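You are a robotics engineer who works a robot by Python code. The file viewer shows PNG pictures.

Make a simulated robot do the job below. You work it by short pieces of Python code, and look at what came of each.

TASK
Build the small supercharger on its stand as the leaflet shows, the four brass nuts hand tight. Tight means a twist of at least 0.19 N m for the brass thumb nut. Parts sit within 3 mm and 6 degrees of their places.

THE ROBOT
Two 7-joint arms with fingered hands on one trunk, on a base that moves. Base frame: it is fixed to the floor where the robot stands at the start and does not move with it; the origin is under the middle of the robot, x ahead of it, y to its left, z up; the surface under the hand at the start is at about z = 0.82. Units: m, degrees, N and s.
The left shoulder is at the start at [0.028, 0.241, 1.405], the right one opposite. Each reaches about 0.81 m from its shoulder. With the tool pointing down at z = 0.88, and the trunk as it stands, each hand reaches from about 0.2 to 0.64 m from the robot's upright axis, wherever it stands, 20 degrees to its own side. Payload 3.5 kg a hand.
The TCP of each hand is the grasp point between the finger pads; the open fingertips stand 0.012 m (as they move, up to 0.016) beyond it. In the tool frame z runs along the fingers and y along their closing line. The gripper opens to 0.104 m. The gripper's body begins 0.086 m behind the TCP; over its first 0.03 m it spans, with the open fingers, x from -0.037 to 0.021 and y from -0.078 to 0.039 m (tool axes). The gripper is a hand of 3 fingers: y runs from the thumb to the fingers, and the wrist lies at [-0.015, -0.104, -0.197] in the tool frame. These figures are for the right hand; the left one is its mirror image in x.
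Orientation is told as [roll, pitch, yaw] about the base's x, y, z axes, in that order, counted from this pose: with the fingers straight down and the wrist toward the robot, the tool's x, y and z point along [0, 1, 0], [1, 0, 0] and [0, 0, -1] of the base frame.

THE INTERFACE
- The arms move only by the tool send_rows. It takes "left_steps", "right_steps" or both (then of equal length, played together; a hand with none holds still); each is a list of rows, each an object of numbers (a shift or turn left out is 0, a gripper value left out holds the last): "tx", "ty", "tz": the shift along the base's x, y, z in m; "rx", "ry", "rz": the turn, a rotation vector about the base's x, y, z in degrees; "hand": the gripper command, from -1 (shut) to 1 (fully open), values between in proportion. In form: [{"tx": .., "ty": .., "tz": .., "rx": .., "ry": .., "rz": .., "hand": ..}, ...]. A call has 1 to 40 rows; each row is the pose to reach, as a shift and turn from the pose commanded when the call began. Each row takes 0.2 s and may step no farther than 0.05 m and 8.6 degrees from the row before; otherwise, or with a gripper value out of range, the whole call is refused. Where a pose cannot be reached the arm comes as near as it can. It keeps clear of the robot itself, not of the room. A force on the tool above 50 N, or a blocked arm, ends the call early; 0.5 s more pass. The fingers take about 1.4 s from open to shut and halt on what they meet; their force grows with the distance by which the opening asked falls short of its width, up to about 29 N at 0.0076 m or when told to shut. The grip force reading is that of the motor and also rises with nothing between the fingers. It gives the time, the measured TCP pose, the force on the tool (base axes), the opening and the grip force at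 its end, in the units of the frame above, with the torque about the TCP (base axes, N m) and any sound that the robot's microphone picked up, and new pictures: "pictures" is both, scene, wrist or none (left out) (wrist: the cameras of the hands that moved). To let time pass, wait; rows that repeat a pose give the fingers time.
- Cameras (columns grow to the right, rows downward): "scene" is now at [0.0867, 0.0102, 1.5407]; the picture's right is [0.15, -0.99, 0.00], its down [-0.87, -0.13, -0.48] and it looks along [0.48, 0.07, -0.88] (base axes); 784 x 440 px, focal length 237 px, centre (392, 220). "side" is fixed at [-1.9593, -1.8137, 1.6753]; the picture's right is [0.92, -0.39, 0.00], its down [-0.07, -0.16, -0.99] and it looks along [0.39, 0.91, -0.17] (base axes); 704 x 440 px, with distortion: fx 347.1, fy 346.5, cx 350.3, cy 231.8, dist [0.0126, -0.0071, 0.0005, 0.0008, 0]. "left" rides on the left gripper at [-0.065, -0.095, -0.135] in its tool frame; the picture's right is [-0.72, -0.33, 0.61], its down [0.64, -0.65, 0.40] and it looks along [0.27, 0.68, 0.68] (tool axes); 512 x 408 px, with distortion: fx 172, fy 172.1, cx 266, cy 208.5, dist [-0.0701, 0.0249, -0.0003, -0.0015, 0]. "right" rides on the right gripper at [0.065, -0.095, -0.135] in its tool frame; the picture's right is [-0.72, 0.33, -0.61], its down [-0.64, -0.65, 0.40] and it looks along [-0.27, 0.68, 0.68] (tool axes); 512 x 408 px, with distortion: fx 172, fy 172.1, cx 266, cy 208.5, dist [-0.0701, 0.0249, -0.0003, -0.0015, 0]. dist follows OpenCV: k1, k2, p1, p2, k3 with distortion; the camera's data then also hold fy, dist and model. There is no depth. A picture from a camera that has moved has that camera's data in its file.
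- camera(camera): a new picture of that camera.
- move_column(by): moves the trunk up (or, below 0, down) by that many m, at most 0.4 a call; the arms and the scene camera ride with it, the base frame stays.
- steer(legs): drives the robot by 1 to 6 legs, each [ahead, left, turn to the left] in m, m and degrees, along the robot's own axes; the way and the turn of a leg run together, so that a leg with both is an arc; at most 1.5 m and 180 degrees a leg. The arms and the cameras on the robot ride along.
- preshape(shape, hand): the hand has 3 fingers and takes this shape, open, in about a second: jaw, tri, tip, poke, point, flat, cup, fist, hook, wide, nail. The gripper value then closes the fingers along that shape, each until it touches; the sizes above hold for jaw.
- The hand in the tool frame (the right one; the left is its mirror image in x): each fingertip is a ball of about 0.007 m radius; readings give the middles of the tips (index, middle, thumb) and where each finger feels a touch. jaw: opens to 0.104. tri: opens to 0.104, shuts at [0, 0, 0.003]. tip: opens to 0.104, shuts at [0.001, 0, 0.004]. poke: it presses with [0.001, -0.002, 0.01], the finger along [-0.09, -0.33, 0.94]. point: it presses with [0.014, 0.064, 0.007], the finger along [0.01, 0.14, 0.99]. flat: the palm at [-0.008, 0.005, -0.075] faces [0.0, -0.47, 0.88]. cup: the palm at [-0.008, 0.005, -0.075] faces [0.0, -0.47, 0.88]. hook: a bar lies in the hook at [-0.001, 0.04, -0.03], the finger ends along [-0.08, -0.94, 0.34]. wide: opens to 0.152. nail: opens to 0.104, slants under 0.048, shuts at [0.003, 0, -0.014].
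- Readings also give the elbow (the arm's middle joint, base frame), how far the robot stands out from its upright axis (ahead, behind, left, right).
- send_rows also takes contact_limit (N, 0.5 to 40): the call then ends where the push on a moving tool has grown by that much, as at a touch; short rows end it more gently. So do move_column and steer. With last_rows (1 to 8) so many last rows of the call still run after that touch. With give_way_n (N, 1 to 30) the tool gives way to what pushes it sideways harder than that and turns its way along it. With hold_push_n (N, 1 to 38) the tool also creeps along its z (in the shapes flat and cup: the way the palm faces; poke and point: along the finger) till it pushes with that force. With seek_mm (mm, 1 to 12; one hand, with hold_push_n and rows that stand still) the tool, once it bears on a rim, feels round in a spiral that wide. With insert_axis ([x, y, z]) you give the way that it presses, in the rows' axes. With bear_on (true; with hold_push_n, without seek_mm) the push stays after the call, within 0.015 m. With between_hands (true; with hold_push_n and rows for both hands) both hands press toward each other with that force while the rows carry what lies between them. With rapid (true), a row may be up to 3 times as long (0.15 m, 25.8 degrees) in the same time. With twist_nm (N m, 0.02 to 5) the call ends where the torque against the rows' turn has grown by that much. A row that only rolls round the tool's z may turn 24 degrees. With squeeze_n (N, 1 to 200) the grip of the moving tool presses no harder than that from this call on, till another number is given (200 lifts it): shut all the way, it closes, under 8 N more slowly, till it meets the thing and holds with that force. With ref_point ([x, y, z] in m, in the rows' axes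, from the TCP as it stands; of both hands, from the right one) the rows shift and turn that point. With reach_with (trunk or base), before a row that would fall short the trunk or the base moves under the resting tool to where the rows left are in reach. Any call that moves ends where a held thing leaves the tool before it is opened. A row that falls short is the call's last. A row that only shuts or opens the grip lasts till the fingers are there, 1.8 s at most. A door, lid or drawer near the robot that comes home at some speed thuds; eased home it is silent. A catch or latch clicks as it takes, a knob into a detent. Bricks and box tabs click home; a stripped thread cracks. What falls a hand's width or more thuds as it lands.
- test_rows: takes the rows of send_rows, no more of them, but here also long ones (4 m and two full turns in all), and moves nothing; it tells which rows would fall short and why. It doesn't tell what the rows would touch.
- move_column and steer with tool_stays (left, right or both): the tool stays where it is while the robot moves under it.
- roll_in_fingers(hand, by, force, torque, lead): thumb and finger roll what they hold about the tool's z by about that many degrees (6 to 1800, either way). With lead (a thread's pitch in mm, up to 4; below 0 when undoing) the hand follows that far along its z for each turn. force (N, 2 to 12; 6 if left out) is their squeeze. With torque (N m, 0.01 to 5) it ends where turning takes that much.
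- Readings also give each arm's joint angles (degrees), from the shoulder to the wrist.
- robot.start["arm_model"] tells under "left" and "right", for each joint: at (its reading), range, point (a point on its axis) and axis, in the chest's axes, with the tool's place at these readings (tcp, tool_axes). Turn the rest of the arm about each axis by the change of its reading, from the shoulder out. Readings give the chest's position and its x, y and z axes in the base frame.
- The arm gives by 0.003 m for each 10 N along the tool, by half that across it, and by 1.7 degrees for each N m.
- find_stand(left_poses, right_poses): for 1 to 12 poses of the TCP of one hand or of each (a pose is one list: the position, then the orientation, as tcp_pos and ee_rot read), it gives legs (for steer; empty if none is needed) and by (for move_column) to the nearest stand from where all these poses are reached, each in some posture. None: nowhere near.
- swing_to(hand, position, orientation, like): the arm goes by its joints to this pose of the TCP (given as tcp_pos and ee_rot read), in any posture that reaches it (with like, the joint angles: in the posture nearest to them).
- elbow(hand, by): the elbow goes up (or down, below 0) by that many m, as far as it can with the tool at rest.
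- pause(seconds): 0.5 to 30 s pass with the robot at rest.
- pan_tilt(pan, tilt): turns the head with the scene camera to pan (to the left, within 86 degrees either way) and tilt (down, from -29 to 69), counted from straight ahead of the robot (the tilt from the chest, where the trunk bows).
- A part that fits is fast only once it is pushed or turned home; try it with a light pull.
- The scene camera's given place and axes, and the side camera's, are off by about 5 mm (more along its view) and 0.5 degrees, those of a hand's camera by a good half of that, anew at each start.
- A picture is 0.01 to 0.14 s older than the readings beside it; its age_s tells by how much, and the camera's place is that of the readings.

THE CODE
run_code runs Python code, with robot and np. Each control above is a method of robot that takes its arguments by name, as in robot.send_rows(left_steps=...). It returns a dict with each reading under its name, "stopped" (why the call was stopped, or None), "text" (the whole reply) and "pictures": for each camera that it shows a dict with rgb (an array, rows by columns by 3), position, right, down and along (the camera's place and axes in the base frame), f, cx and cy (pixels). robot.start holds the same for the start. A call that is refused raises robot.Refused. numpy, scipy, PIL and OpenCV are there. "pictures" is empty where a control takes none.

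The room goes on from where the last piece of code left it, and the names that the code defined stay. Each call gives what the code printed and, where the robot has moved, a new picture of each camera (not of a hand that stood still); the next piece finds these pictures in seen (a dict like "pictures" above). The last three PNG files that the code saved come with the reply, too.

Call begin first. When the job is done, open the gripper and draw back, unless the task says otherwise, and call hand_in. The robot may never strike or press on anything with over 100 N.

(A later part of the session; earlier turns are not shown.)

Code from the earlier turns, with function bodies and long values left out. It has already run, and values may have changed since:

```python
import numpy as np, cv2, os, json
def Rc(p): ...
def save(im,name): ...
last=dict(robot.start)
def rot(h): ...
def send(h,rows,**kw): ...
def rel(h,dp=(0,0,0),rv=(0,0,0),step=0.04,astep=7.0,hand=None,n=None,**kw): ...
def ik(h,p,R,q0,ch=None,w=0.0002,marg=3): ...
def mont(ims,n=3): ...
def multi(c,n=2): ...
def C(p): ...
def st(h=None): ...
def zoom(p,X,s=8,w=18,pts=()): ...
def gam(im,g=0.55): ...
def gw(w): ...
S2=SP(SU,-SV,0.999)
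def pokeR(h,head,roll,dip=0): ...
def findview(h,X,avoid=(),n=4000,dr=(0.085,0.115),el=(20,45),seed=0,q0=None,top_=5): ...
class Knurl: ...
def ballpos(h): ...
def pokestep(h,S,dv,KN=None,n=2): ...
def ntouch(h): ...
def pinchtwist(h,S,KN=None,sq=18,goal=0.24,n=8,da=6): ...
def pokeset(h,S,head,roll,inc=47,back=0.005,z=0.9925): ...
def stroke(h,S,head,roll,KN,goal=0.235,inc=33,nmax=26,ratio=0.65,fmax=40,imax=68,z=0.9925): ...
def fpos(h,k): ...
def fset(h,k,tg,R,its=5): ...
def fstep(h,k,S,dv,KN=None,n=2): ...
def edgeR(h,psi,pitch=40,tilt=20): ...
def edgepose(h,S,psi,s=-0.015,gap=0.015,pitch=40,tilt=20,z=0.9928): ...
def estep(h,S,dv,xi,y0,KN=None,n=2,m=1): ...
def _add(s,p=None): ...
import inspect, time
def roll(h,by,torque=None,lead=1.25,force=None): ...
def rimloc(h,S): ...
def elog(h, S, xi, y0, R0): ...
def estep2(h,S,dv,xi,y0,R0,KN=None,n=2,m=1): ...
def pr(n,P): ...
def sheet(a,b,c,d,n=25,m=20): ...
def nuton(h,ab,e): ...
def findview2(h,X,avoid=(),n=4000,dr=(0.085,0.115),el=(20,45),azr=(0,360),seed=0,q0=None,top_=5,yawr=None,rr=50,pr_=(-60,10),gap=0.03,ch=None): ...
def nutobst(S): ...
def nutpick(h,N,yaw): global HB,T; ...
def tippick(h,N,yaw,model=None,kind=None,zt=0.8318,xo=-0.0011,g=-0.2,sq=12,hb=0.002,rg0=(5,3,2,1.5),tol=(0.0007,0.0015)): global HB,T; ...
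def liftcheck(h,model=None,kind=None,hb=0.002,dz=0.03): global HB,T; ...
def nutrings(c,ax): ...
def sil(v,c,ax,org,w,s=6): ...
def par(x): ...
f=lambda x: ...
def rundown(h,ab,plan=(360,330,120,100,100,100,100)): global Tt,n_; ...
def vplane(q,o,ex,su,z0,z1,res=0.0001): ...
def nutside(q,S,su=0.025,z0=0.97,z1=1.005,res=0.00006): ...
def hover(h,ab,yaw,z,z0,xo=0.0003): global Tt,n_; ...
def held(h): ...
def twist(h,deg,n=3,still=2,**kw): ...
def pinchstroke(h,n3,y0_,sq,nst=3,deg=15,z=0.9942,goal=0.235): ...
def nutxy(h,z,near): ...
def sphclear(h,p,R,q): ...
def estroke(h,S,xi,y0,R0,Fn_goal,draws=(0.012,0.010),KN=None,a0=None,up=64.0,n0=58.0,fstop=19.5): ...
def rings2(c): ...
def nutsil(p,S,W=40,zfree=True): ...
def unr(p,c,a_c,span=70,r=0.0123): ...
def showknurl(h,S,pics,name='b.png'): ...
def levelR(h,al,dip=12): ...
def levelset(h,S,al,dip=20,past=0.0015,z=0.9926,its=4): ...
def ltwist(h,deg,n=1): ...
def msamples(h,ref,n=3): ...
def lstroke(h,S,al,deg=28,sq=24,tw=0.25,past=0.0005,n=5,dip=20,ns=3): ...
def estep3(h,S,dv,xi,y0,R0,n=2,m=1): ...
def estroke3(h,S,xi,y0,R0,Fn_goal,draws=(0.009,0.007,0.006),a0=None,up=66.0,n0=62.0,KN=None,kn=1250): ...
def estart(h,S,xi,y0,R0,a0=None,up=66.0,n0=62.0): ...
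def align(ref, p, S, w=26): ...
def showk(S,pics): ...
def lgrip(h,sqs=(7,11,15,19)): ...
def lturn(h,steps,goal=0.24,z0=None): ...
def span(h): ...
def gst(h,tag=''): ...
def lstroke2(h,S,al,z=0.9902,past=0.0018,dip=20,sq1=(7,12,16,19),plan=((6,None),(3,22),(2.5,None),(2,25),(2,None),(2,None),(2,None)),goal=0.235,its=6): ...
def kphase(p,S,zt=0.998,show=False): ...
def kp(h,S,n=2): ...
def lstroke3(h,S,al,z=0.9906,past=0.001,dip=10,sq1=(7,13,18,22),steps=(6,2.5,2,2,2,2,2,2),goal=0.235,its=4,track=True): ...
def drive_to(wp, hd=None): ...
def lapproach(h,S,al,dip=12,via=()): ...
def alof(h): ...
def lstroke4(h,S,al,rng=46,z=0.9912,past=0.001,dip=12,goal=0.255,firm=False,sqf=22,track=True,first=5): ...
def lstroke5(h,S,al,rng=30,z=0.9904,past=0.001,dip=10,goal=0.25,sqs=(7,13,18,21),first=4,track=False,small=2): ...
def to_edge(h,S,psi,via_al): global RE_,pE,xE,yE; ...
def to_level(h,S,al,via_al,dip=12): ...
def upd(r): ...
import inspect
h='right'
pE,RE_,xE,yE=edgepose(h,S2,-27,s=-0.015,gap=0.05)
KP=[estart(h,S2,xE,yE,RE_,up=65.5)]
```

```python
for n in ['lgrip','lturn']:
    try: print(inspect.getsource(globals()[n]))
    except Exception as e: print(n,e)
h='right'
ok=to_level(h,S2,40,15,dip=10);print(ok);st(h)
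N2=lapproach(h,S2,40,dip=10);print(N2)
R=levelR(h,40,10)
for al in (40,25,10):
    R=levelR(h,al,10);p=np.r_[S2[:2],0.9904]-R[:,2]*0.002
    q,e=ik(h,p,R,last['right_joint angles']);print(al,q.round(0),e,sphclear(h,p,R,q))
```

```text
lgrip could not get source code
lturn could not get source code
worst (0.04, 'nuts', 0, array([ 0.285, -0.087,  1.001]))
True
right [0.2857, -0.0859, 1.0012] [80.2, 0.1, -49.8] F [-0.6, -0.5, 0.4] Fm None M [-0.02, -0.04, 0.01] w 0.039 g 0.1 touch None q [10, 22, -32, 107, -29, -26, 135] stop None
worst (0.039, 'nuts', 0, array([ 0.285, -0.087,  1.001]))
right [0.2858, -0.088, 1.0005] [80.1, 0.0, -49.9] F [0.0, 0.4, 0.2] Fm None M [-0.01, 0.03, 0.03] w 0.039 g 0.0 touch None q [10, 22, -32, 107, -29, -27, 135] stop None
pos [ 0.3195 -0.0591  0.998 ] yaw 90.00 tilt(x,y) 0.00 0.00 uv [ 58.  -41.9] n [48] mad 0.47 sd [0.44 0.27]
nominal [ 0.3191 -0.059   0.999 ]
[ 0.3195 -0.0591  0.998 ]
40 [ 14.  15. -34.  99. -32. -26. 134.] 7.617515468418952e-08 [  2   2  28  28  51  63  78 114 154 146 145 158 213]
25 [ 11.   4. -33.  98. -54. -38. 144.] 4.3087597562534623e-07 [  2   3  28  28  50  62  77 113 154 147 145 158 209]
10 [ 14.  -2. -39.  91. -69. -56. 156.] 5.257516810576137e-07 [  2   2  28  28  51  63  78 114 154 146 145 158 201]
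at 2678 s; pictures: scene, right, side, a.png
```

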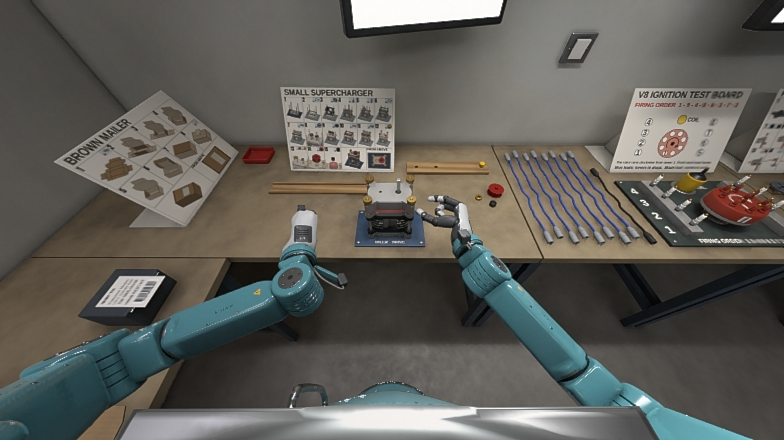

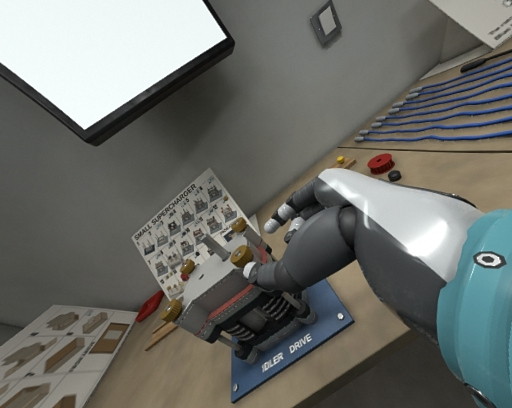

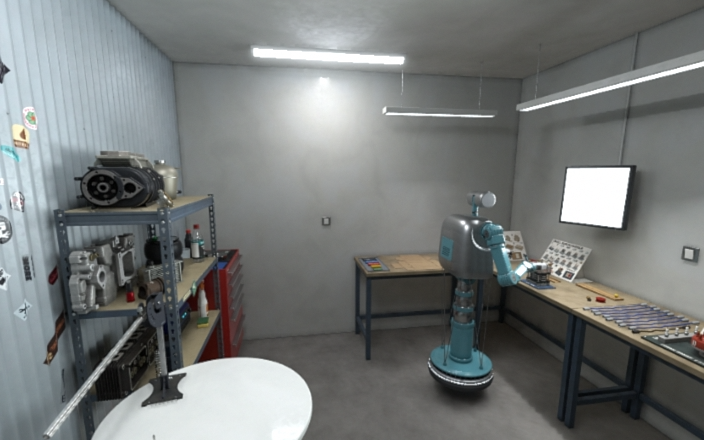

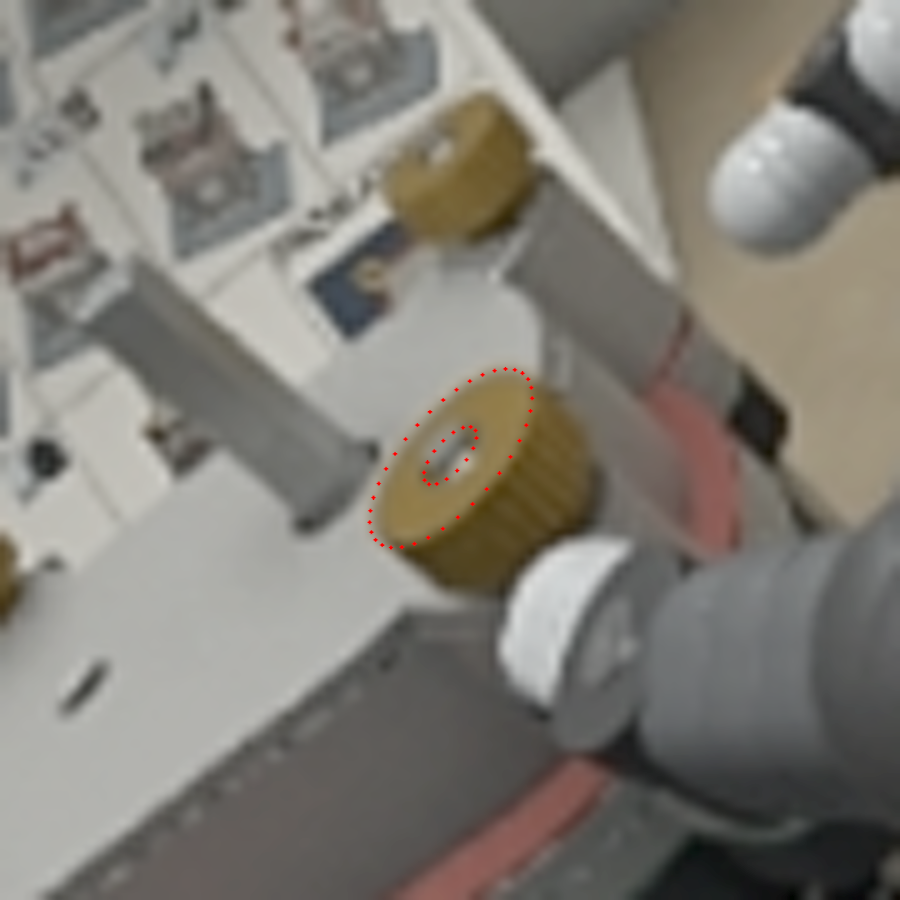

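```python
ms,good=lstroke5(h,N2,42,rng=24,goal=0.25)
```

```text
levelset err [-0.1 -0.4  0.7]
right [0.3181, -0.0608, 0.9906] [80.2, 0.0, -47.8] F [-0.2, 0.6, 0.1] Fm None M [-0.02, -0.01, 0.02] w 0.039 g 0.0 touch None q [16, 18, -35, 98, -30, -24, 135] stop None
sq 7 z 0.9905 F [0.6, 1.0, -0.5] M [0.01, -0.01, -0.01] g 7.0 span 36.6 touch [[-0.4, 12.9, 2.7], None, [0.2, -11.4, 1.8]]
sq 13 z 0.9898 F [0.8, 1.6, -0.4] M [0.01, -0.02, -0.01] g 13.1 span 34.7 touch [[-0.4, 12.6, 2.8], None, [0.2, -12.3, 1.4]]
sq 18 z 0.9899 F [3.5, 2.2, -0.6] M [-0.01, 0.01, -0.01] g 17.9 span 31.7 touch [[-0.4, 12.6, 3.7], None, [0.4, -11.1, 0.8]]
sq 21 z 0.9916 F [3.6, 2.8, -0.7] M [-0.03, 0.02, 0.0] g 21.2 span 31.7 touch [[-0.1, 12.5, 1.7], None, [-0.1, -10.7, 0.2]]
al 37.8 Mz 0.048 ratio 9 z 0.9918 F [2.3, 2.9, -0.4] M [0.01, 0.0, 0.05] g 20.6 span 30.6 touch [[-0.3, 13.0, 1.7], None, [0.0, -11.3, 0.9]]
al 34.9 Mz 0.067 ratio 10 z 0.9918 F [4.8, 3.8, 0.1] M [0.02, 0.07, 0.07] g 21.0 span 30.6 touch [[-0.1, 13.1, 2.3], None, [0.5, -10.9, 1.5]]
al 32.2 Mz 0.080 ratio 10 z 0.9903 F [3.4, 0.9, -0.1] M [0.01, 0.0, 0.08] g 20.7 span 30.6 touch [[0.1, 13.5, 1.2], None, [-0.8, -11.6, 0.9]]
al 28.9 Mz 0.107 ratio 10 z 0.9902 F [3.4, 2.8, -0.1] M [0.06, 0.03, 0.11] g 20.9 span 30.6 touch [[-0.4, 13.8, 1.1], None, [0.2, -10.0, 0.4]]
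al 26.1 Mz 0.056 ratio 11 z 0.9903 F [4.4, 1.9, 0.2] M [-0.02, 0.02, 0.06] g 21.5 span 30.6 touch [[0.7, 13.2, 0.9], None, [0.3, -10.0, 1.7]]
al 22.9 Mz 0.068 ratio 11 z 0.9901 F [4.2, 0.7, -0.2] M [0.01, 0.0, 0.07] g 21.2 span 30.4 touch [[0.3, 13.8, 0.8], None, [-0.2, -10.2, 0.7]]
al 20.1 Mz 0.057 ratio 12 z 0.9922 F [3.7, 1.4, -0.1] M [0.0, 0.0, 0.06] g 21.4 span 30.4 touch [[0.5, 12.6, 0.9], None, [-0.2, -10.7, 0.9]]
al 17.1 Mz 0.099 ratio 14 z 0.9901 F [2.6, 0.9, 0.0] M [-0.02, 0.02, 0.1] g 21.2 span 29.0 touch [[-0.3, 13.7, 1.2], None, [-0.1, -10.4, 1.1]]
open: knurl 5.4 (amp 2.8, 52 deg seen) -> knurl 4.3 (amp 0.8, 52 deg seen)
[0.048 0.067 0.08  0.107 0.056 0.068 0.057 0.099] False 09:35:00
at 2692 s; pictures: scene, right, side
```

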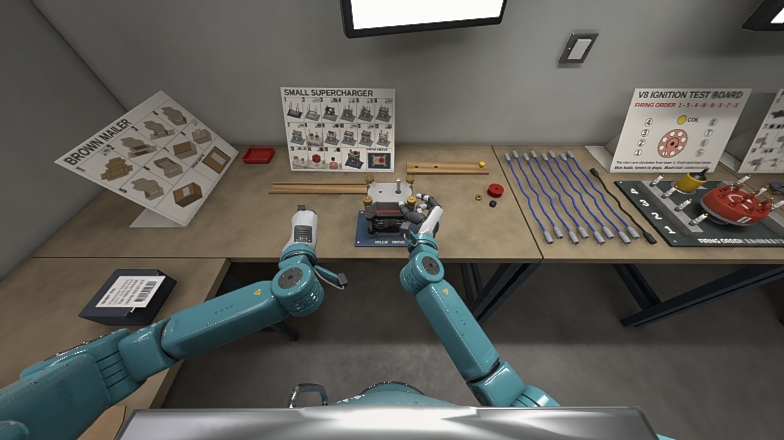

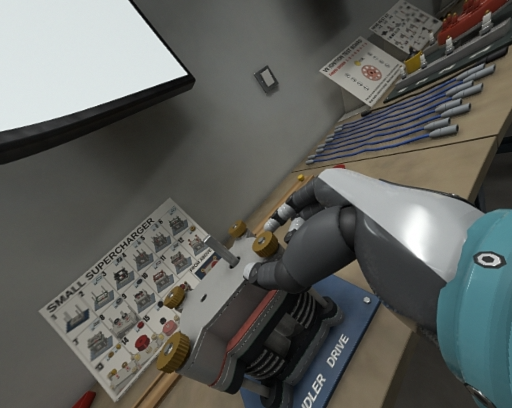

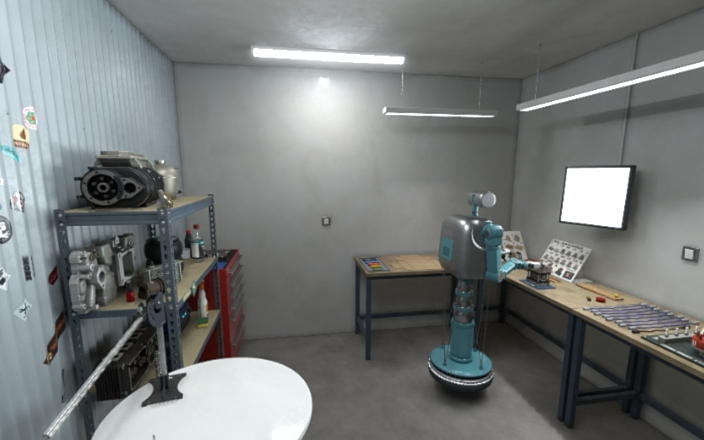

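```python
levelset(h,N2,42,dip=10,past=0.001,z=0.9904,its=6)
for i in range(3): print(kp(h,N2,3))
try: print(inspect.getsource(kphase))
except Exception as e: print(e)
pc=multi(h,4);PK0=pc
save(gam(zoom(C(pc),np.r_[N2[:2],0.993],s=10,w=40),0.6),'a.png')
import dis
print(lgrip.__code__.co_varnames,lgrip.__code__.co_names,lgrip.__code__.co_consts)
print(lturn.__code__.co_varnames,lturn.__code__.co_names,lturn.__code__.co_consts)
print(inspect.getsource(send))
```

```text
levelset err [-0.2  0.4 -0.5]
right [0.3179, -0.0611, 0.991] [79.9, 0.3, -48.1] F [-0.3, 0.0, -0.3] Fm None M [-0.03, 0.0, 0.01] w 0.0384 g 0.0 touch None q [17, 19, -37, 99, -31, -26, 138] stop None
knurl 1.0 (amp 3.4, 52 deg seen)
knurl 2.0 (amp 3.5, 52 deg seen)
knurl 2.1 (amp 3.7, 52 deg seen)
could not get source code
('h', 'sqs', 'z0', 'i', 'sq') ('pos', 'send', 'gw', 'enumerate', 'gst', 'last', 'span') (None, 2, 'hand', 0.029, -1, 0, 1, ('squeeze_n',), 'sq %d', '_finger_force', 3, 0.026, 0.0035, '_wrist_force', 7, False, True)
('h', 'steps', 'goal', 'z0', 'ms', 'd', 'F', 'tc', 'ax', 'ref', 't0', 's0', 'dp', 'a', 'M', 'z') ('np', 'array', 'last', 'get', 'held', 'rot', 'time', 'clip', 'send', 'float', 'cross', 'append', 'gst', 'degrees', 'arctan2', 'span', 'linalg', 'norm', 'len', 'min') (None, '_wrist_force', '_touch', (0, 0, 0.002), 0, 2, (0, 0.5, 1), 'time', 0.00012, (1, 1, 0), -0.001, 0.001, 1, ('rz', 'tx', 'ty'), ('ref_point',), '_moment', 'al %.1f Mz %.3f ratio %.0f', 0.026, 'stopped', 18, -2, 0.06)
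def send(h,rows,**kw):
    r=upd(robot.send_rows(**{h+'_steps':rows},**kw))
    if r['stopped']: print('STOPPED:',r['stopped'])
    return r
at 2694 s; pictures: scene, right, side, a.png
```

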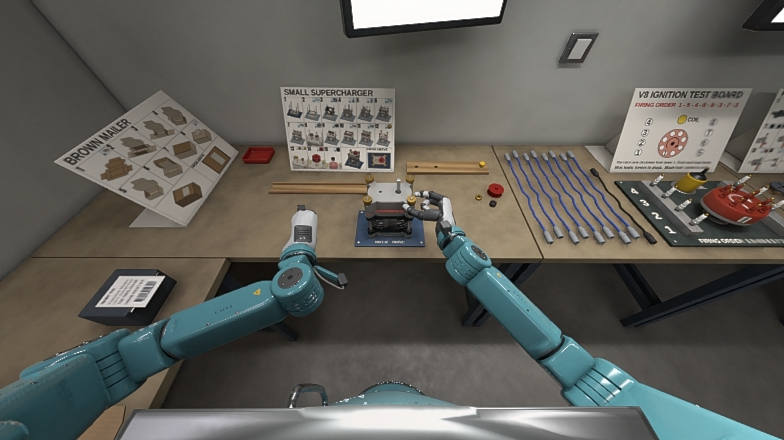

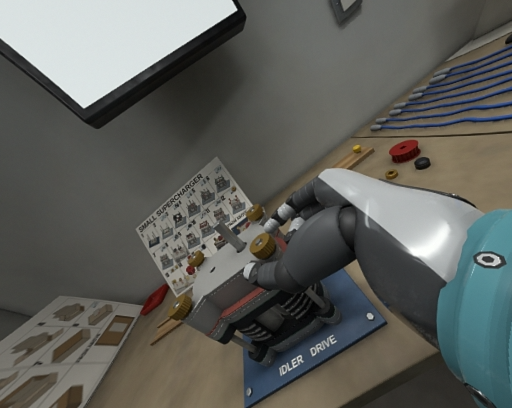

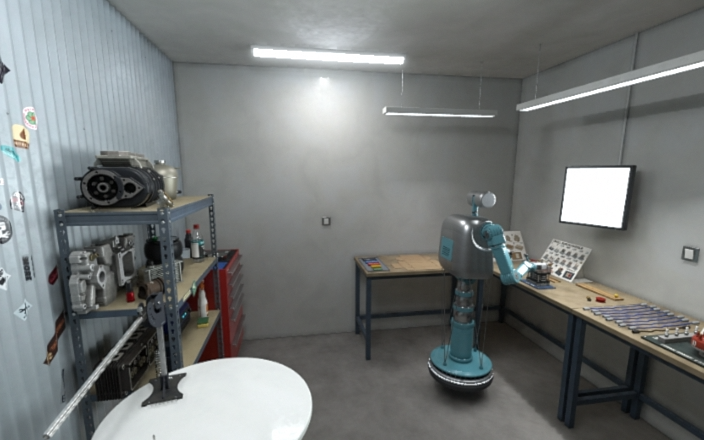

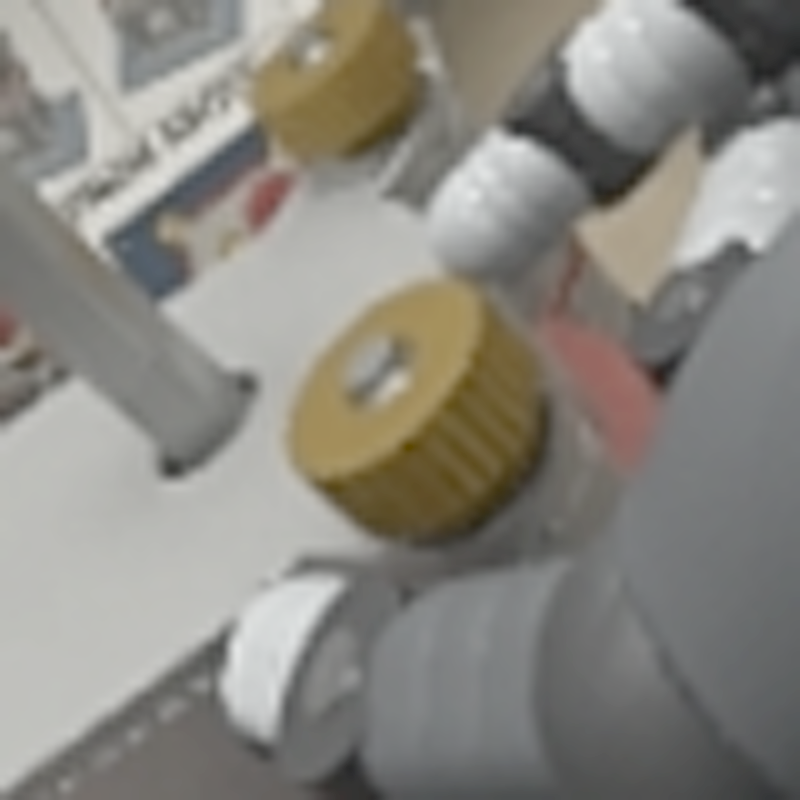

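```python
ms,good=lstroke5(h,N2,42,rng=18,goal=0.25,track=True,first=3,z=0.9915)
```

```text
levelset err [-0.2  0.4  0.6]
right [0.3179, -0.0611, 0.991] [79.9, 0.3, -48.1] F [-0.3, 0.0, -0.3] Fm None M [-0.03, 0.0, 0.01] w 0.0384 g 0.0 touch None q [17, 19, -37, 99, -31, -26, 138] stop None
sq 7 z 0.9900 F [-0.6, 1.7, 0.1] M [-0.01, 0.02, 0.03] g 6.8 span 33.5 touch [[0.3, 11.8, 2.4], None, [-0.3, -10.7, 2.3]]
sq 13 z 0.9897 F [0.0, 1.0, 0.4] M [0.0, 0.02, 0.06] g 12.6 span 32.5 touch [[1.0, 12.3, 3.5], None, [-0.1, -10.8, 2.7]]
sq 18 z 0.9902 F [-0.5, 1.7, 0.1] M [0.01, 0.0, 0.02] g 17.7 span 32.9 touch [[-0.2, 12.2, 2.7], None, [-0.1, -11.3, 2.4]]
sq 21 z 0.9901 F [-0.6, 1.5, 0.6] M [0.01, 0.0, 0.04] g 20.8 span 32.9 touch [[-0.1, 12.3, 3.8], None, [-0.3, -11.7, 3.7]]
al 39.2 Mz 0.093 ratio 7 z 0.9900 F [-0.4, 2.3, 0.7] M [-0.03, -0.03, 0.1] g 20.9 span 32.9 touch [[0.0, 12.4, 2.7], None, [0.0, -10.8, 2.7]]
      knurl 3.3 (amp 4.4, 31 deg seen)
al 35.9 Mz 0.054 ratio 10 z 0.9896 F [-2.2, 1.4, 1.6] M [-0.02, 0.01, 0.06] g 21.0 span 32.9 touch [[-0.7, 11.5, 2.8], None, [-0.1, -11.5, 3.0]]
      knurl 6.4 (amp 3.2, 31 deg seen)
al 33.1 Mz 0.138 ratio 11 z 0.9916 F [-0.4, 0.7, -0.2] M [-0.02, -0.03, 0.14] g 21.0 span 31.8 touch [[0.5, 12.0, 3.1], None, [-0.6, -11.3, 3.0]]
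      knurl 9.6 (amp 3.5, 32 deg seen)
al 29.9 Mz 0.106 ratio 8 z 0.9913 F [-0.2, 1.5, 0.7] M [0.01, 0.02, 0.11] g 21.0 span 31.8 touch [[-0.2, 11.6, 2.6], None, [0.0, -10.9, 2.8]]
      knurl 11.1 (amp 3.4, 31 deg seen)
al 28.1 Mz 0.150 ratio 8 z 0.9913 F [1.6, 0.8, 0.4] M [0.0, -0.01, 0.15] g 20.8 span 30.8 touch [[0.2, 13.9, 3.2], None, [-0.1, -11.0, 3.4]]
      knurl 0.2 (amp 3.1, 31 deg seen)
al 26.3 Mz 0.075 ratio 9 z 0.9913 F [1.1, -1.2, 0.0] M [0.0, 0.01, 0.07] g 21.3 span 30.6 touch [[-0.2, 13.7, 3.2], None, [0.3, -10.4, 2.1]]
      knurl 2.3 (amp 3.0, 31 deg seen)
al 24.0 Mz 0.122 ratio 10 z 0.9913 F [2.4, -0.3, 0.8] M [-0.01, 0.01, 0.12] g 20.7 span 30.9 touch [[-0.2, 12.7, 2.7], None, [-0.3, -11.1, 2.7]]
      knurl 6.5 (amp 2.6, 32 deg seen)
open: knurl 0.4 (amp 3.5, 52 deg seen) -> knurl 3.6 (amp 2.6, 52 deg seen)
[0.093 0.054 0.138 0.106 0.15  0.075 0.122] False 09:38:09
at 2703 s; pictures: scene, right, side
```

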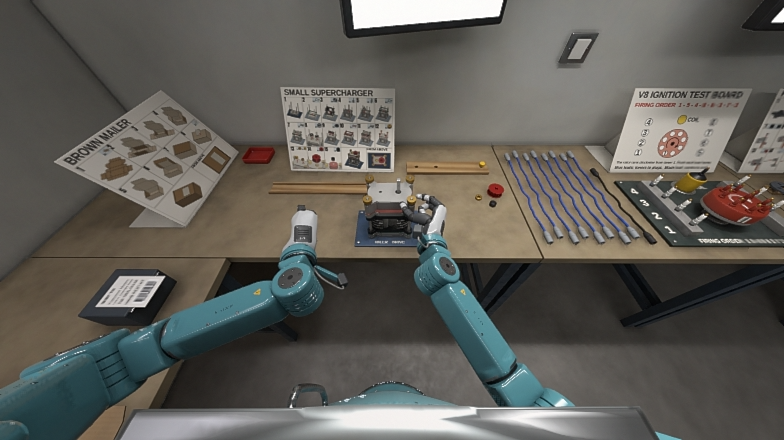

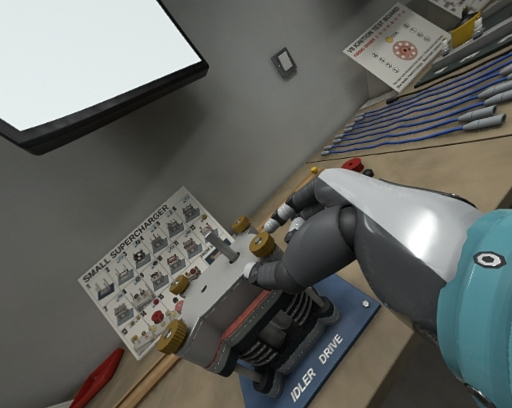

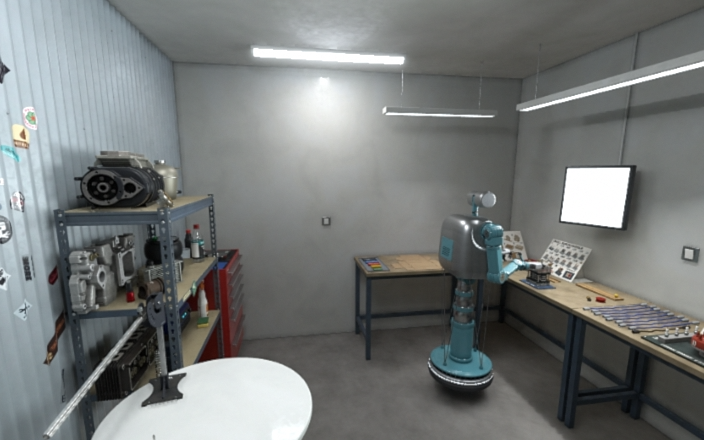

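```python
ms,good=lstroke5(h,N2,44,rng=26,goal=0.25,track=True,first=3,z=0.9915)
```

```text
levelset err [-0.5  0.1  0.6]
right [0.3177, -0.0605, 0.992] [80.2, 0.0, -46.2] F [-0.2, -0.5, 1.0] Fm None M [0.03, 0.0, 0.0] w 0.0382 g 0.2 touch None q [18, 20, -37, 98, -28, -23, 136] stop None
sq 7 z 0.9919 F [-0.1, 0.9, 0.0] M [0.0, 0.01, -0.04] g 6.6 span 31.5 touch [[-0.5, 12.0, 4.1], None, [0.1, -12.4, 2.2]]
sq 13 z 0.9916 F [0.1, 0.4, 0.6] M [-0.03, 0.01, -0.03] g 13.1 span 29.7 touch [[0.7, 12.6, 3.4], None, [0.1, -12.7, 2.0]]
sq 18 z 0.9919 F [0.9, 0.2, -0.2] M [-0.04, 0.0, -0.06] g 17.4 span 29.4 touch [[0.0, 11.7, 4.8], None, [-0.6, -12.2, 2.3]]
sq 21 z 0.9919 F [0.9, 1.4, -0.5] M [-0.02, 0.01, -0.03] g 21.2 span 29.4 touch [[-0.3, 12.0, 4.5], None, [0.3, -12.1, 2.7]]
al 41.2 Mz -0.012 ratio 9 z 0.9924 F [0.3, 0.9, -1.3] M [0.03, -0.04, -0.01] g 20.6 span 27.8 touch [[-0.2, 11.9, 3.6], None, [-0.7, -11.3, 2.1]]
      knurl 2.3 (amp 4.0, 19 deg seen)
open: knurl 3.5 (amp 2.9, 52 deg seen) -> knurl 4.3 (amp 3.5, 52 deg seen)
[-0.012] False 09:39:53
at 2711 s; pictures: scene, right, side
```

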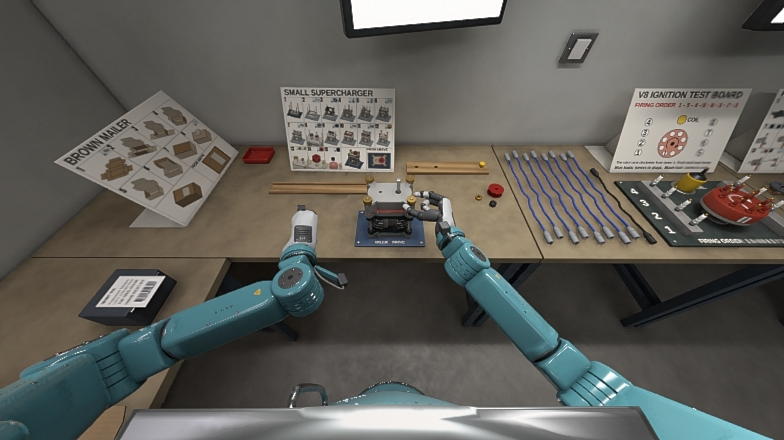

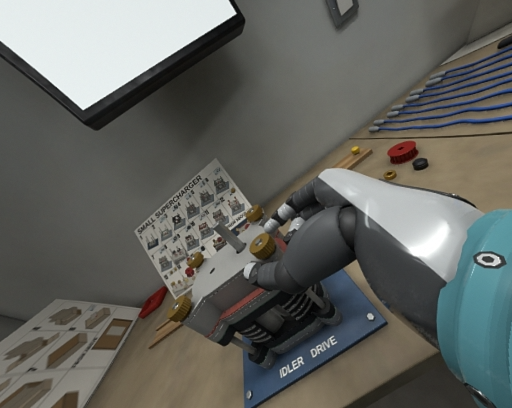

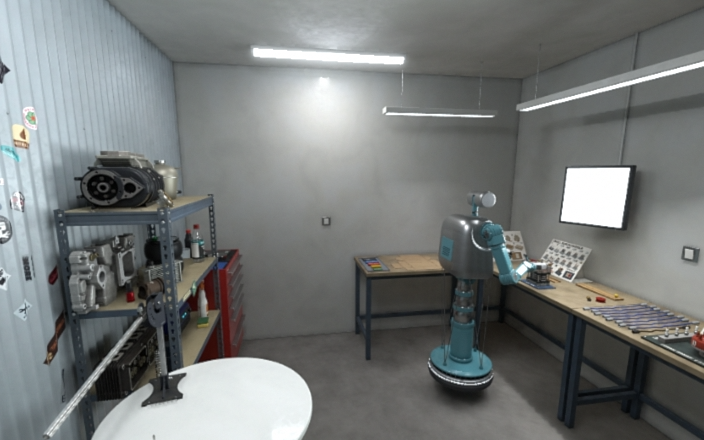

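```python
ms,good=lstroke5(h,N2,42,rng=26,goal=0.25,track=True,first=3,z=0.9905,past=0.0022)
```

```text
levelset err [-0.2  0.6  0.2]
right [0.3184, -0.0606, 0.9916] [80.1, 0.1, -48.3] F [0.0, -0.4, -0.1] Fm None M [0.01, -0.02, 0.0] w 0.0387 g 0.1 touch None q [16, 18, -35, 98, -31, -24, 136] stop None
sq 7 z 0.9913 F [1.4, -1.3, -0.2] M [0.0, -0.03, -0.08] g 6.7 span 33.3 touch [[0.5, 10.8, 5.0], None, [0.4, -11.8, 2.4]]
sq 13 z 0.9914 F [2.0, -1.8, 0.0] M [0.0, 0.01, -0.06] g 13.2 span 33.3 touch [[-0.3, 11.2, 4.7], None, [0.3, -11.8, 1.7]]
sq 18 z 0.9915 F [2.1, -1.2, 0.0] M [-0.03, -0.02, -0.02] g 18.3 span 31.8 touch [[-0.2, 10.7, 5.5], None, [0.1, -12.2, 2.1]]
sq 21 z 0.9895 F [0.3, -0.9, -0.4] M [0.0, 0.01, -0.05] g 21.1 span 30.0 touch [[0.7, 11.3, 4.8], None, [-0.1, -12.3, 1.6]]
al 38.7 Mz 0.010 ratio 10 z 0.9893 F [0.3, 0.2, -0.3] M [0.04, 0.01, 0.01] g 20.9 span 29.2 touch [[2.4, 10.8, 4.5], None, [1.3, -11.5, 2.2]]
      knurl 5.2 (amp 2.0, 32 deg seen)
al 36.0 Mz 0.049 ratio 11 z 0.9892 F [2.2, -1.5, 0.3] M [0.03, 0.03, 0.04] g 21.2 span 29.3 touch [[1.7, 11.8, 3.0], None, [1.5, -11.8, 2.2]]
      knurl 5.5 (amp 3.2, 32 deg seen)
al 33.3 Mz 0.176 ratio 11 z 0.9893 F [-1.5, 0.9, -0.5] M [0.03, 0.02, 0.18] g 20.5 span 28.9 touch [[1.9, 10.8, 4.9], None, [0.5, -12.3, 2.8]]
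      knurl 6.2 (amp 2.7, 32 deg seen)
al 31.0 Mz 0.093 ratio 12 z 0.9896 F [-0.6, 1.9, 0.2] M [0.01, 0.05, 0.1] g 21.2 span 28.9 touch [[2.6, 11.2, 3.9], None, [0.5, -11.9, 2.8]]
      knurl 6.6 (amp 2.4, 31 deg seen)
al 29.2 Mz 0.153 ratio 13 z 0.9908 F [0.8, -0.4, 0.4] M [-0.02, -0.03, 0.15] g 21.3 span 29.0 touch [[-0.4, 9.8, 4.1], None, [-0.2, -12.7, 2.3]]
      knurl 7.5 (amp 2.6, 29 deg seen)
al 27.0 Mz 0.119 ratio 11 z 0.9903 F [-1.7, -1.3, 2.4] M [-0.01, -0.02, 0.12] g 21.5 span 29.0 touch [[0.5, 11.5, 4.1], None, [-0.5, -11.7, 3.2]]
      knurl 8.4 (amp 2.4, 29 deg seen)
al 25.0 Mz 0.152 ratio 13 z 0.9904 F [0.1, -0.5, 0.1] M [-0.02, -0.01, 0.15] g 21.0 span 28.1 touch [[0.4, 10.6, 4.2], None, [0.7, -12.5, 2.9]]
      knurl 10.6 (amp 2.1, 28 deg seen)
al 23.1 Mz 0.139 ratio 12 z 0.9903 F [1.2, 1.2, 1.3] M [-0.01, -0.03, 0.14] g 21.1 span 28.9 touch [[-0.3, 10.7, 4.4], None, [0.3, -12.2, 2.8]]
      knurl 0.1 (amp 2.8, 28 deg seen)
al 21.1 Mz 0.114 ratio 11 z 0.9904 F [1.9, -0.3, -0.2] M [-0.02, -0.02, 0.11] g 20.8 span 30.7 touch [[0.2, 10.8, 4.0], None, [0.9, -12.2, 2.4]]
      knurl 1.3 (amp 2.6, 29 deg seen)
al 18.7 Mz 0.021 ratio 11 z 0.9903 F [-7.2, -0.6, 0.8] M [0.06, 0.04, 0.03] g 20.5 span 28.0 touch [[1.5, 13.0, 4.0], None, [1.1, -11.3, 3.1]]
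      knurl 4.5 (amp 2.2, 29 deg seen)
open: knurl 2.4 (amp 2.5, 52 deg seen) -> knurl 3.9 (amp 1.6, 52 deg seen)
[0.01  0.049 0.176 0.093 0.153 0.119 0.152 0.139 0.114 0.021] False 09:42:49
at 2725 s; pictures: scene, right, side
```

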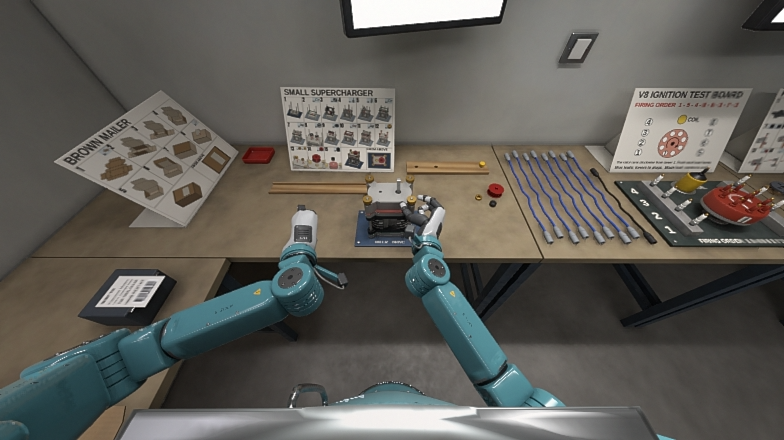

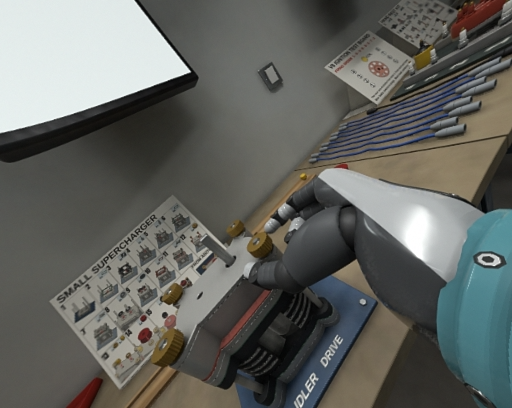

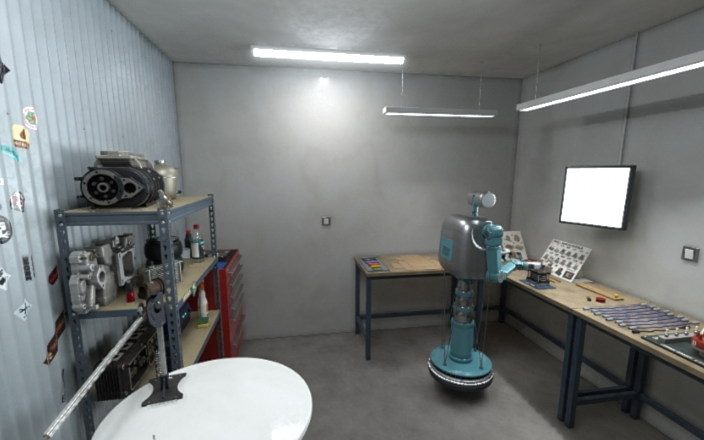

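```python
ms,good=lstroke5(h,N2,42,rng=22,goal=0.25,track=True,first=5,small=4,z=0.9910,past=0.0008,sqs=(7,13,18,23))
```

```text
goto err [-0.0045 -0.0011 -0.0008] [ 0.1  0.1 -0.1]
levelset err [-0.2  0.  -0.2]
right [0.3171, -0.0612, 0.9918] [79.7, 0.4, -48.0] F [0.2, 0.5, 0.5] Fm None M [-0.04, 0.01, 0.0] w 0.0393 g 0.0 touch None q [17, 19, -37, 99, -30, -26, 137] stop None
sq 7 z 0.9912 F [2.8, 0.6, -0.1] M [0.0, -0.01, 0.01] g 6.8 span 34.7 touch [[-0.4, 12.4, 2.7], None, [1.0, -11.6, 2.5]]
sq 13 z 0.9909 F [3.8, 1.6, -0.4] M [0.02, 0.0, 0.03] g 12.8 span 32.8 touch [[0.1, 11.9, 2.4], None, [-0.5, -12.0, 1.0]]
sq 18 z 0.9912 F [5.1, 2.1, 0.1] M [0.01, -0.05, 0.05] g 18.4 span 32.4 touch [[0.1, 13.1, 2.4], None, [0.0, -12.0, 0.4]]
sq 23 z 0.9917 F [4.5, 2.0, 0.9] M [0.0, -0.01, -0.02] g 22.9 span 31.5 touch [[-0.1, 12.1, 2.2], None, [-0.4, -12.1, 0.7]]
al 37.1 Mz 0.072 ratio 10 z 0.9920 F [4.5, 1.7, -1.0] M [0.01, -0.01, 0.07] g 23.0 span 31.5 touch [[-0.9, 13.4, 2.0], None, [0.3, -9.8, 0.8]]
      knurl 3.1 (amp 4.0, 32 deg seen)
al 34.4 Mz 0.075 ratio 13 z 0.9921 F [3.9, 3.1, -0.7] M [0.0, -0.03, 0.08] g 22.8 span 31.5 touch [[0.5, 13.4, 2.1], None, [-0.2, -10.6, 0.9]]
      knurl 3.2 (amp 3.8, 31 deg seen)
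al 31.4 Mz 0.108 ratio 13 z 0.9902 F [4.7, 2.0, -0.1] M [0.07, 0.05, 0.11] g 23.0 span 30.8 touch [[1.9, 12.3, 2.6], None, [1.3, -9.5, 1.4]]
      knurl 4.9 (amp 2.6, 37 deg seen)
al 28.5 Mz 0.108 ratio 15 z 0.9902 F [4.2, 1.9, 0.2] M [0.05, 0.04, 0.11] g 22.8 span 29.1 touch [[3.0, 12.8, 1.2], None, [1.1, -9.7, 0.5]]
      knurl 5.7 (amp 3.1, 36 deg seen)
al 24.6 Mz 0.072 ratio 14 z 0.9919 F [7.4, 4.9, -0.4] M [0.02, 0.0, 0.08] g 22.8 span 23.9 touch [[2.6, 12.1, 1.7], None, [1.6, -9.9, 0.8]]
      knurl 4.1 (amp 3.2, 22 deg seen)
open: knurl 4.1 (amp 2.3, 52 deg seen) -> knurl 6.1 (amp 0.5, 52 deg seen)
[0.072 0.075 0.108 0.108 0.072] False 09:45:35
at 2737 s; pictures: scene, right, side
```

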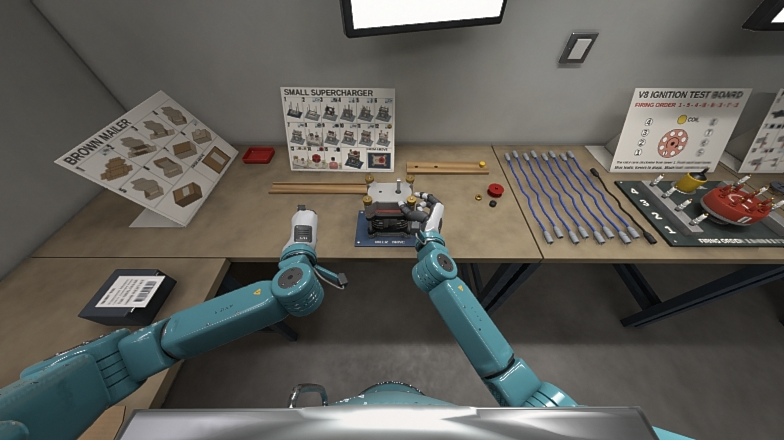

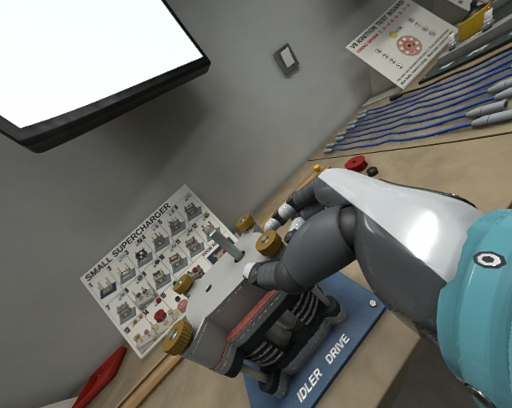

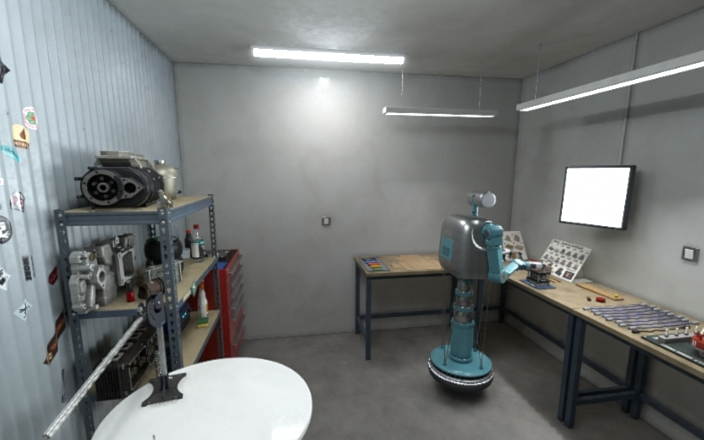

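```python
def tch(h):
    t=last.get(h+'_touch');
    return None if not t or t[0] is None or t[2] is None else (np.array(t[0]),np.array(t[2]))
def mz(h,n=3):
    v=[last[h+'_moment'][2]]
    for i in range(n-1):
        upd(robot.camera(camera='scene')) if False else None
    return v[0]
def pstroke(h,S,al,steps,z=0.9928,past=0.0012,dip=10,sqs=(7,13,18,22),goal=0.25,track=True,pic=False,ky=0.00012):
    if not levelset(h,S,al,dip=dip,past=past,z=z,its=6): return []
    k0=kp(h,S,3);ms=[];ims=[]
    send(h,[{'hand':gw(0.029)}]*2)
    for i,sq in enumerate(sqs):
        send(h,[{'hand':-1}]*2,squeeze_n=sq);gst(h,'sq %d'%sq)
        if not held(h) and sq>10: break
    if pic: ims.append(gam(zoom(C(multi(h,2)),np.r_[S[:2],0.993],s=8,w=40),0.7))
    miss=0
    if held(h):
        for d in steps:
            F=np.array(last[h+'_wrist_force']);y=rot(h)[:,1];dp=y*np.clip(F@y*ky,-0.0006,0.0006)
            t0=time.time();s0=last['time']
            send(h,[{'rz':-float(d),'tx':float(dp[0]),'ty':float(dp[1])}],ref_point=[float(a) for a in rot(h)[:,2]*0.003])
            ms.append(last[h+'_moment'][2]);zz=rot(h)[:,2]
            gst(h,'al %.1f Mz %.3f r %.0f %s'%(np.degrees(np.arctan2(zz[1],zz[0])),ms[-1],(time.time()-t0)/(last['time']-s0),kp(h,S) if track else ''))
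            t=tch(h);miss=0 if t is not None else miss+1
            if miss>1 or span(h)<0.0255 or last['stopped'] or np.linalg.norm(last[h+'_wrist_force'])>14: break
            if len(ms)>2 and np.mean(ms[-3:])>goal: break
            if ms[-1]>goal+0.1: break
    if pic: ims.append(gam(zoom(C(multi(h,2)),np.r_[S[:2],0.993],s=8,w=40),0.7));save(np.hstack(ims),'a.png')
    send(h,[{'hand':gw(0.037)}]*2);print('open:',k0,'->',kp(h,S,3));print(np.round(ms,3),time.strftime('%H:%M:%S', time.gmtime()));return ms
rel(h,-rot(h)[:,2]*0.005)
ms=pstroke(h,N2,42,[5,4,3,3,3,3],pic=True)
```

```text
levelset err [ 0.5  0.1 -0.3]
right [0.3163, -0.0604, 0.9933] [80.0, -0.3, -47.7] F [-0.1, -0.4, -0.6] Fm None M [0.01, -0.03, -0.01] w 0.0411 g 0.0 touch None q [16, 18, -36, 99, -30, -25, 135] stop None
sq 7 z 0.9929 F [-0.1, 0.0, -0.2] M [0.03, 0.0, 0.01] g 7.4 span 34.1 touch [[0.5, 12.6, 3.2], None, [-0.1, -11.0, 3.7]]
sq 13 z 0.9930 F [-0.2, 1.0, -0.4] M [-0.06, -0.02, 0.02] g 13.2 span 31.9 touch [[-0.6, 12.6, 3.3], None, [0.0, -10.1, 4.6]]
sq 18 z 0.9925 F [0.9, 1.5, -0.7] M [0.03, 0.02, 0.03] g 18.0 span 31.0 touch [[1.8, 12.3, 2.6], None, [1.1, -10.8, 4.6]]
sq 22 z 0.9928 F [1.3, 0.8, 0.9] M [-0.03, -0.01, 0.07] g 21.3 span 31.4 touch [[-0.1, 11.7, 1.9], None, [0.6, -11.6, 3.5]]
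al 37.1 Mz 0.170 r 10 knurl 6.2 (amp 4.5, 27 deg seen) z 0.9923 F [0.1, 4.1, 0.0] M [0.01, 0.02, 0.17] g 21.5 span 31.8 touch [[0.9, 13.4, 2.9], None, [1.1, -10.5, 4.5]]
al 33.2 Mz 0.170 r 11 knurl 10.6 (amp 5.2, 27 deg seen) z 0.9924 F [0.3, 3.0, -0.2] M [0.01, 0.0, 0.17] g 22.3 span 31.8 touch [[0.7, 13.0, 3.1], None, [1.2, -11.9, 3.9]]
al 30.3 Mz 0.180 r 11 knurl 2.8 (amp 4.3, 26 deg seen) z 0.9930 F [1.3, 4.1, 0.1] M [0.03, 0.01, 0.18] g 21.8 span 31.8 touch [[0.7, 13.0, 2.5], None, [1.2, -10.8, 3.9]]
al 27.4 Mz 0.180 r 13 knurl 4.5 (amp 3.7, 27 deg seen) z 0.9930 F [0.0, 3.4, 0.2] M [-0.03, 0.03, 0.18] g 22.6 span 31.8 touch [[1.0, 12.1, 3.5], None, [1.1, -10.6, 2.8]]
al 24.2 Mz 0.190 r 13 knurl 5.9 (amp 4.1, 25 deg seen) z 0.9932 F [1.7, 2.6, 0.2] M [-0.02, 0.01, 0.19] g 22.2 span 31.8 touch [[0.8, 12.3, 2.4], None, [1.2, -11.1, 4.0]]
al 21.2 Mz 0.220 r 13 knurl 10.6 (amp 4.0, 26 deg seen) z 0.9929 F [3.0, 2.1, -0.1] M [-0.01, -0.02, 0.22] g 21.7 span 32.9 touch [[0.4, 13.5, 3.5], None, [0.8, -11.3, 4.5]]
open: knurl 4.8 (amp 2.5, 52 deg seen) -> knurl 9.3 (amp 2.3, 52 deg seen)
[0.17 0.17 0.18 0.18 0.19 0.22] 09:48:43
at 2750 s; pictures: scene, right, side, a.png
```

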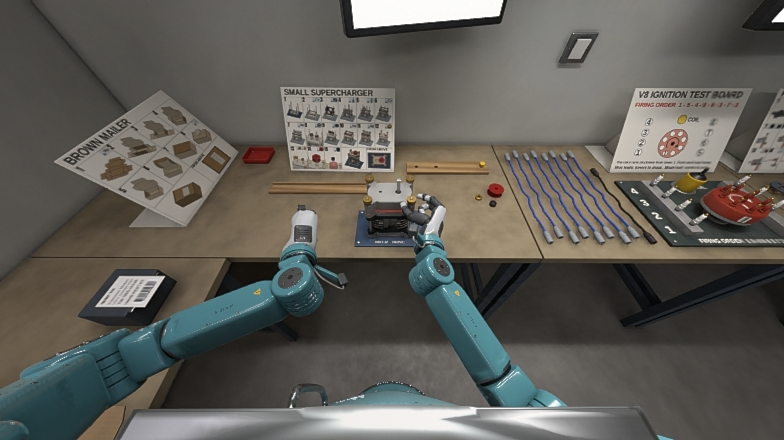

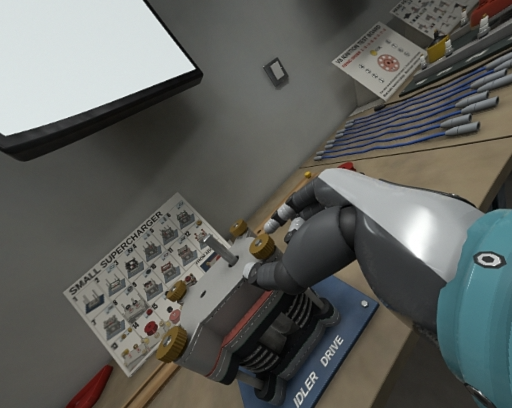

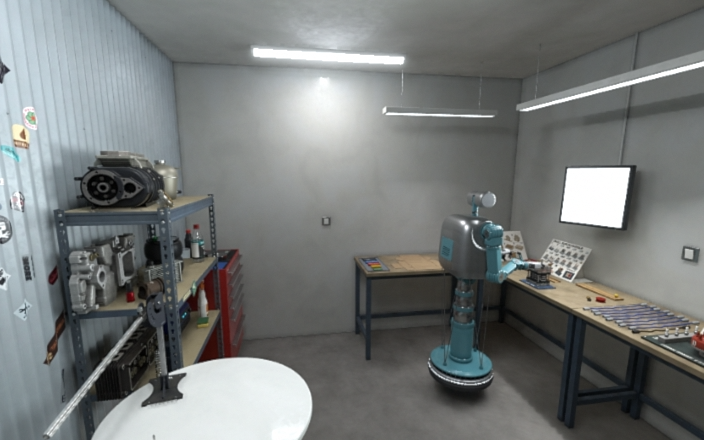

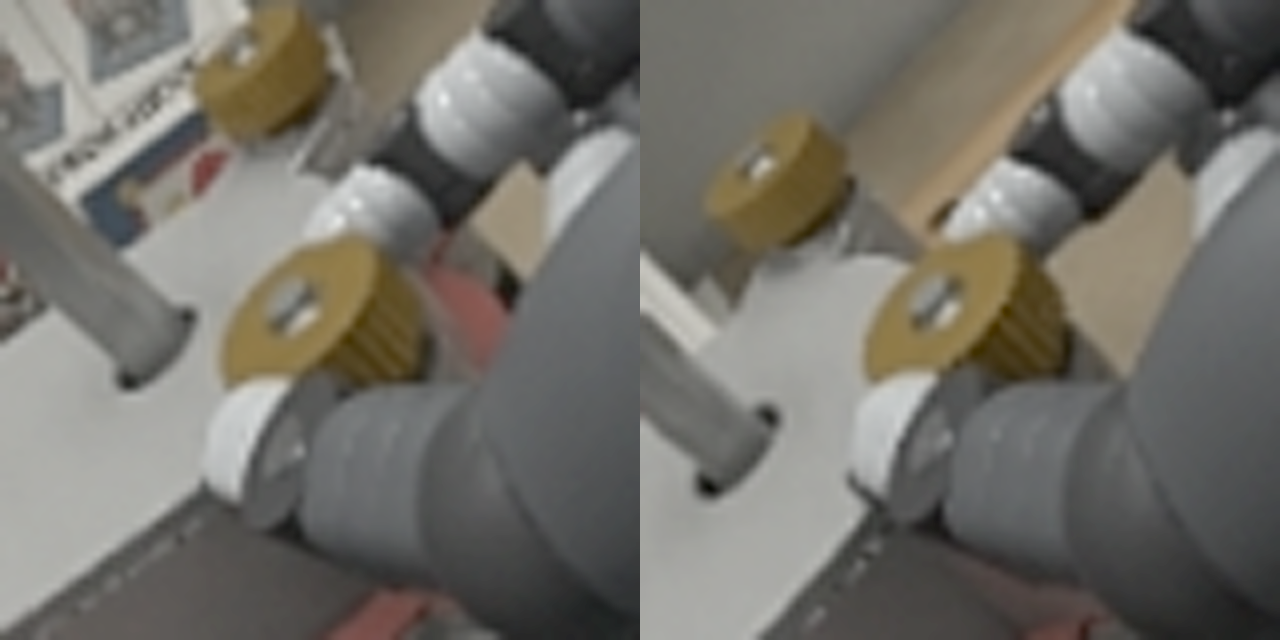

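```python
ms=pstroke(h,N2,43,[5,5,4,3,3,3,3],goal=0.255)
```

```text
levelset err [ 0.  -0.1 -0.7]
right [0.3171, -0.0597, 0.9942] [80.0, 0.0, -47.2] F [-0.6, -0.3, 0.4] Fm None M [0.0, -0.03, -0.03] w 0.0388 g 0.1 touch None q [17, 19, -36, 99, -29, -24, 135] stop None
sq 7 z 0.9940 F [1.4, -2.1, 0.2] M [-0.01, -0.01, -0.05] g 6.7 span 33.5 touch [[0.0, 11.2, 4.7], None, [-0.5, -12.3, 1.9]]
sq 13 z 0.9936 F [3.8, -3.1, 0.7] M [0.02, 0.0, -0.13] g 13.4 span 31.6 touch [[2.4, 11.5, 5.2], None, None]
open: knurl 9.7 (amp 4.1, 52 deg seen) -> knurl 8.5 (amp 3.6, 52 deg seen)
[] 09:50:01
at 2758 s; pictures: scene, right, side
```

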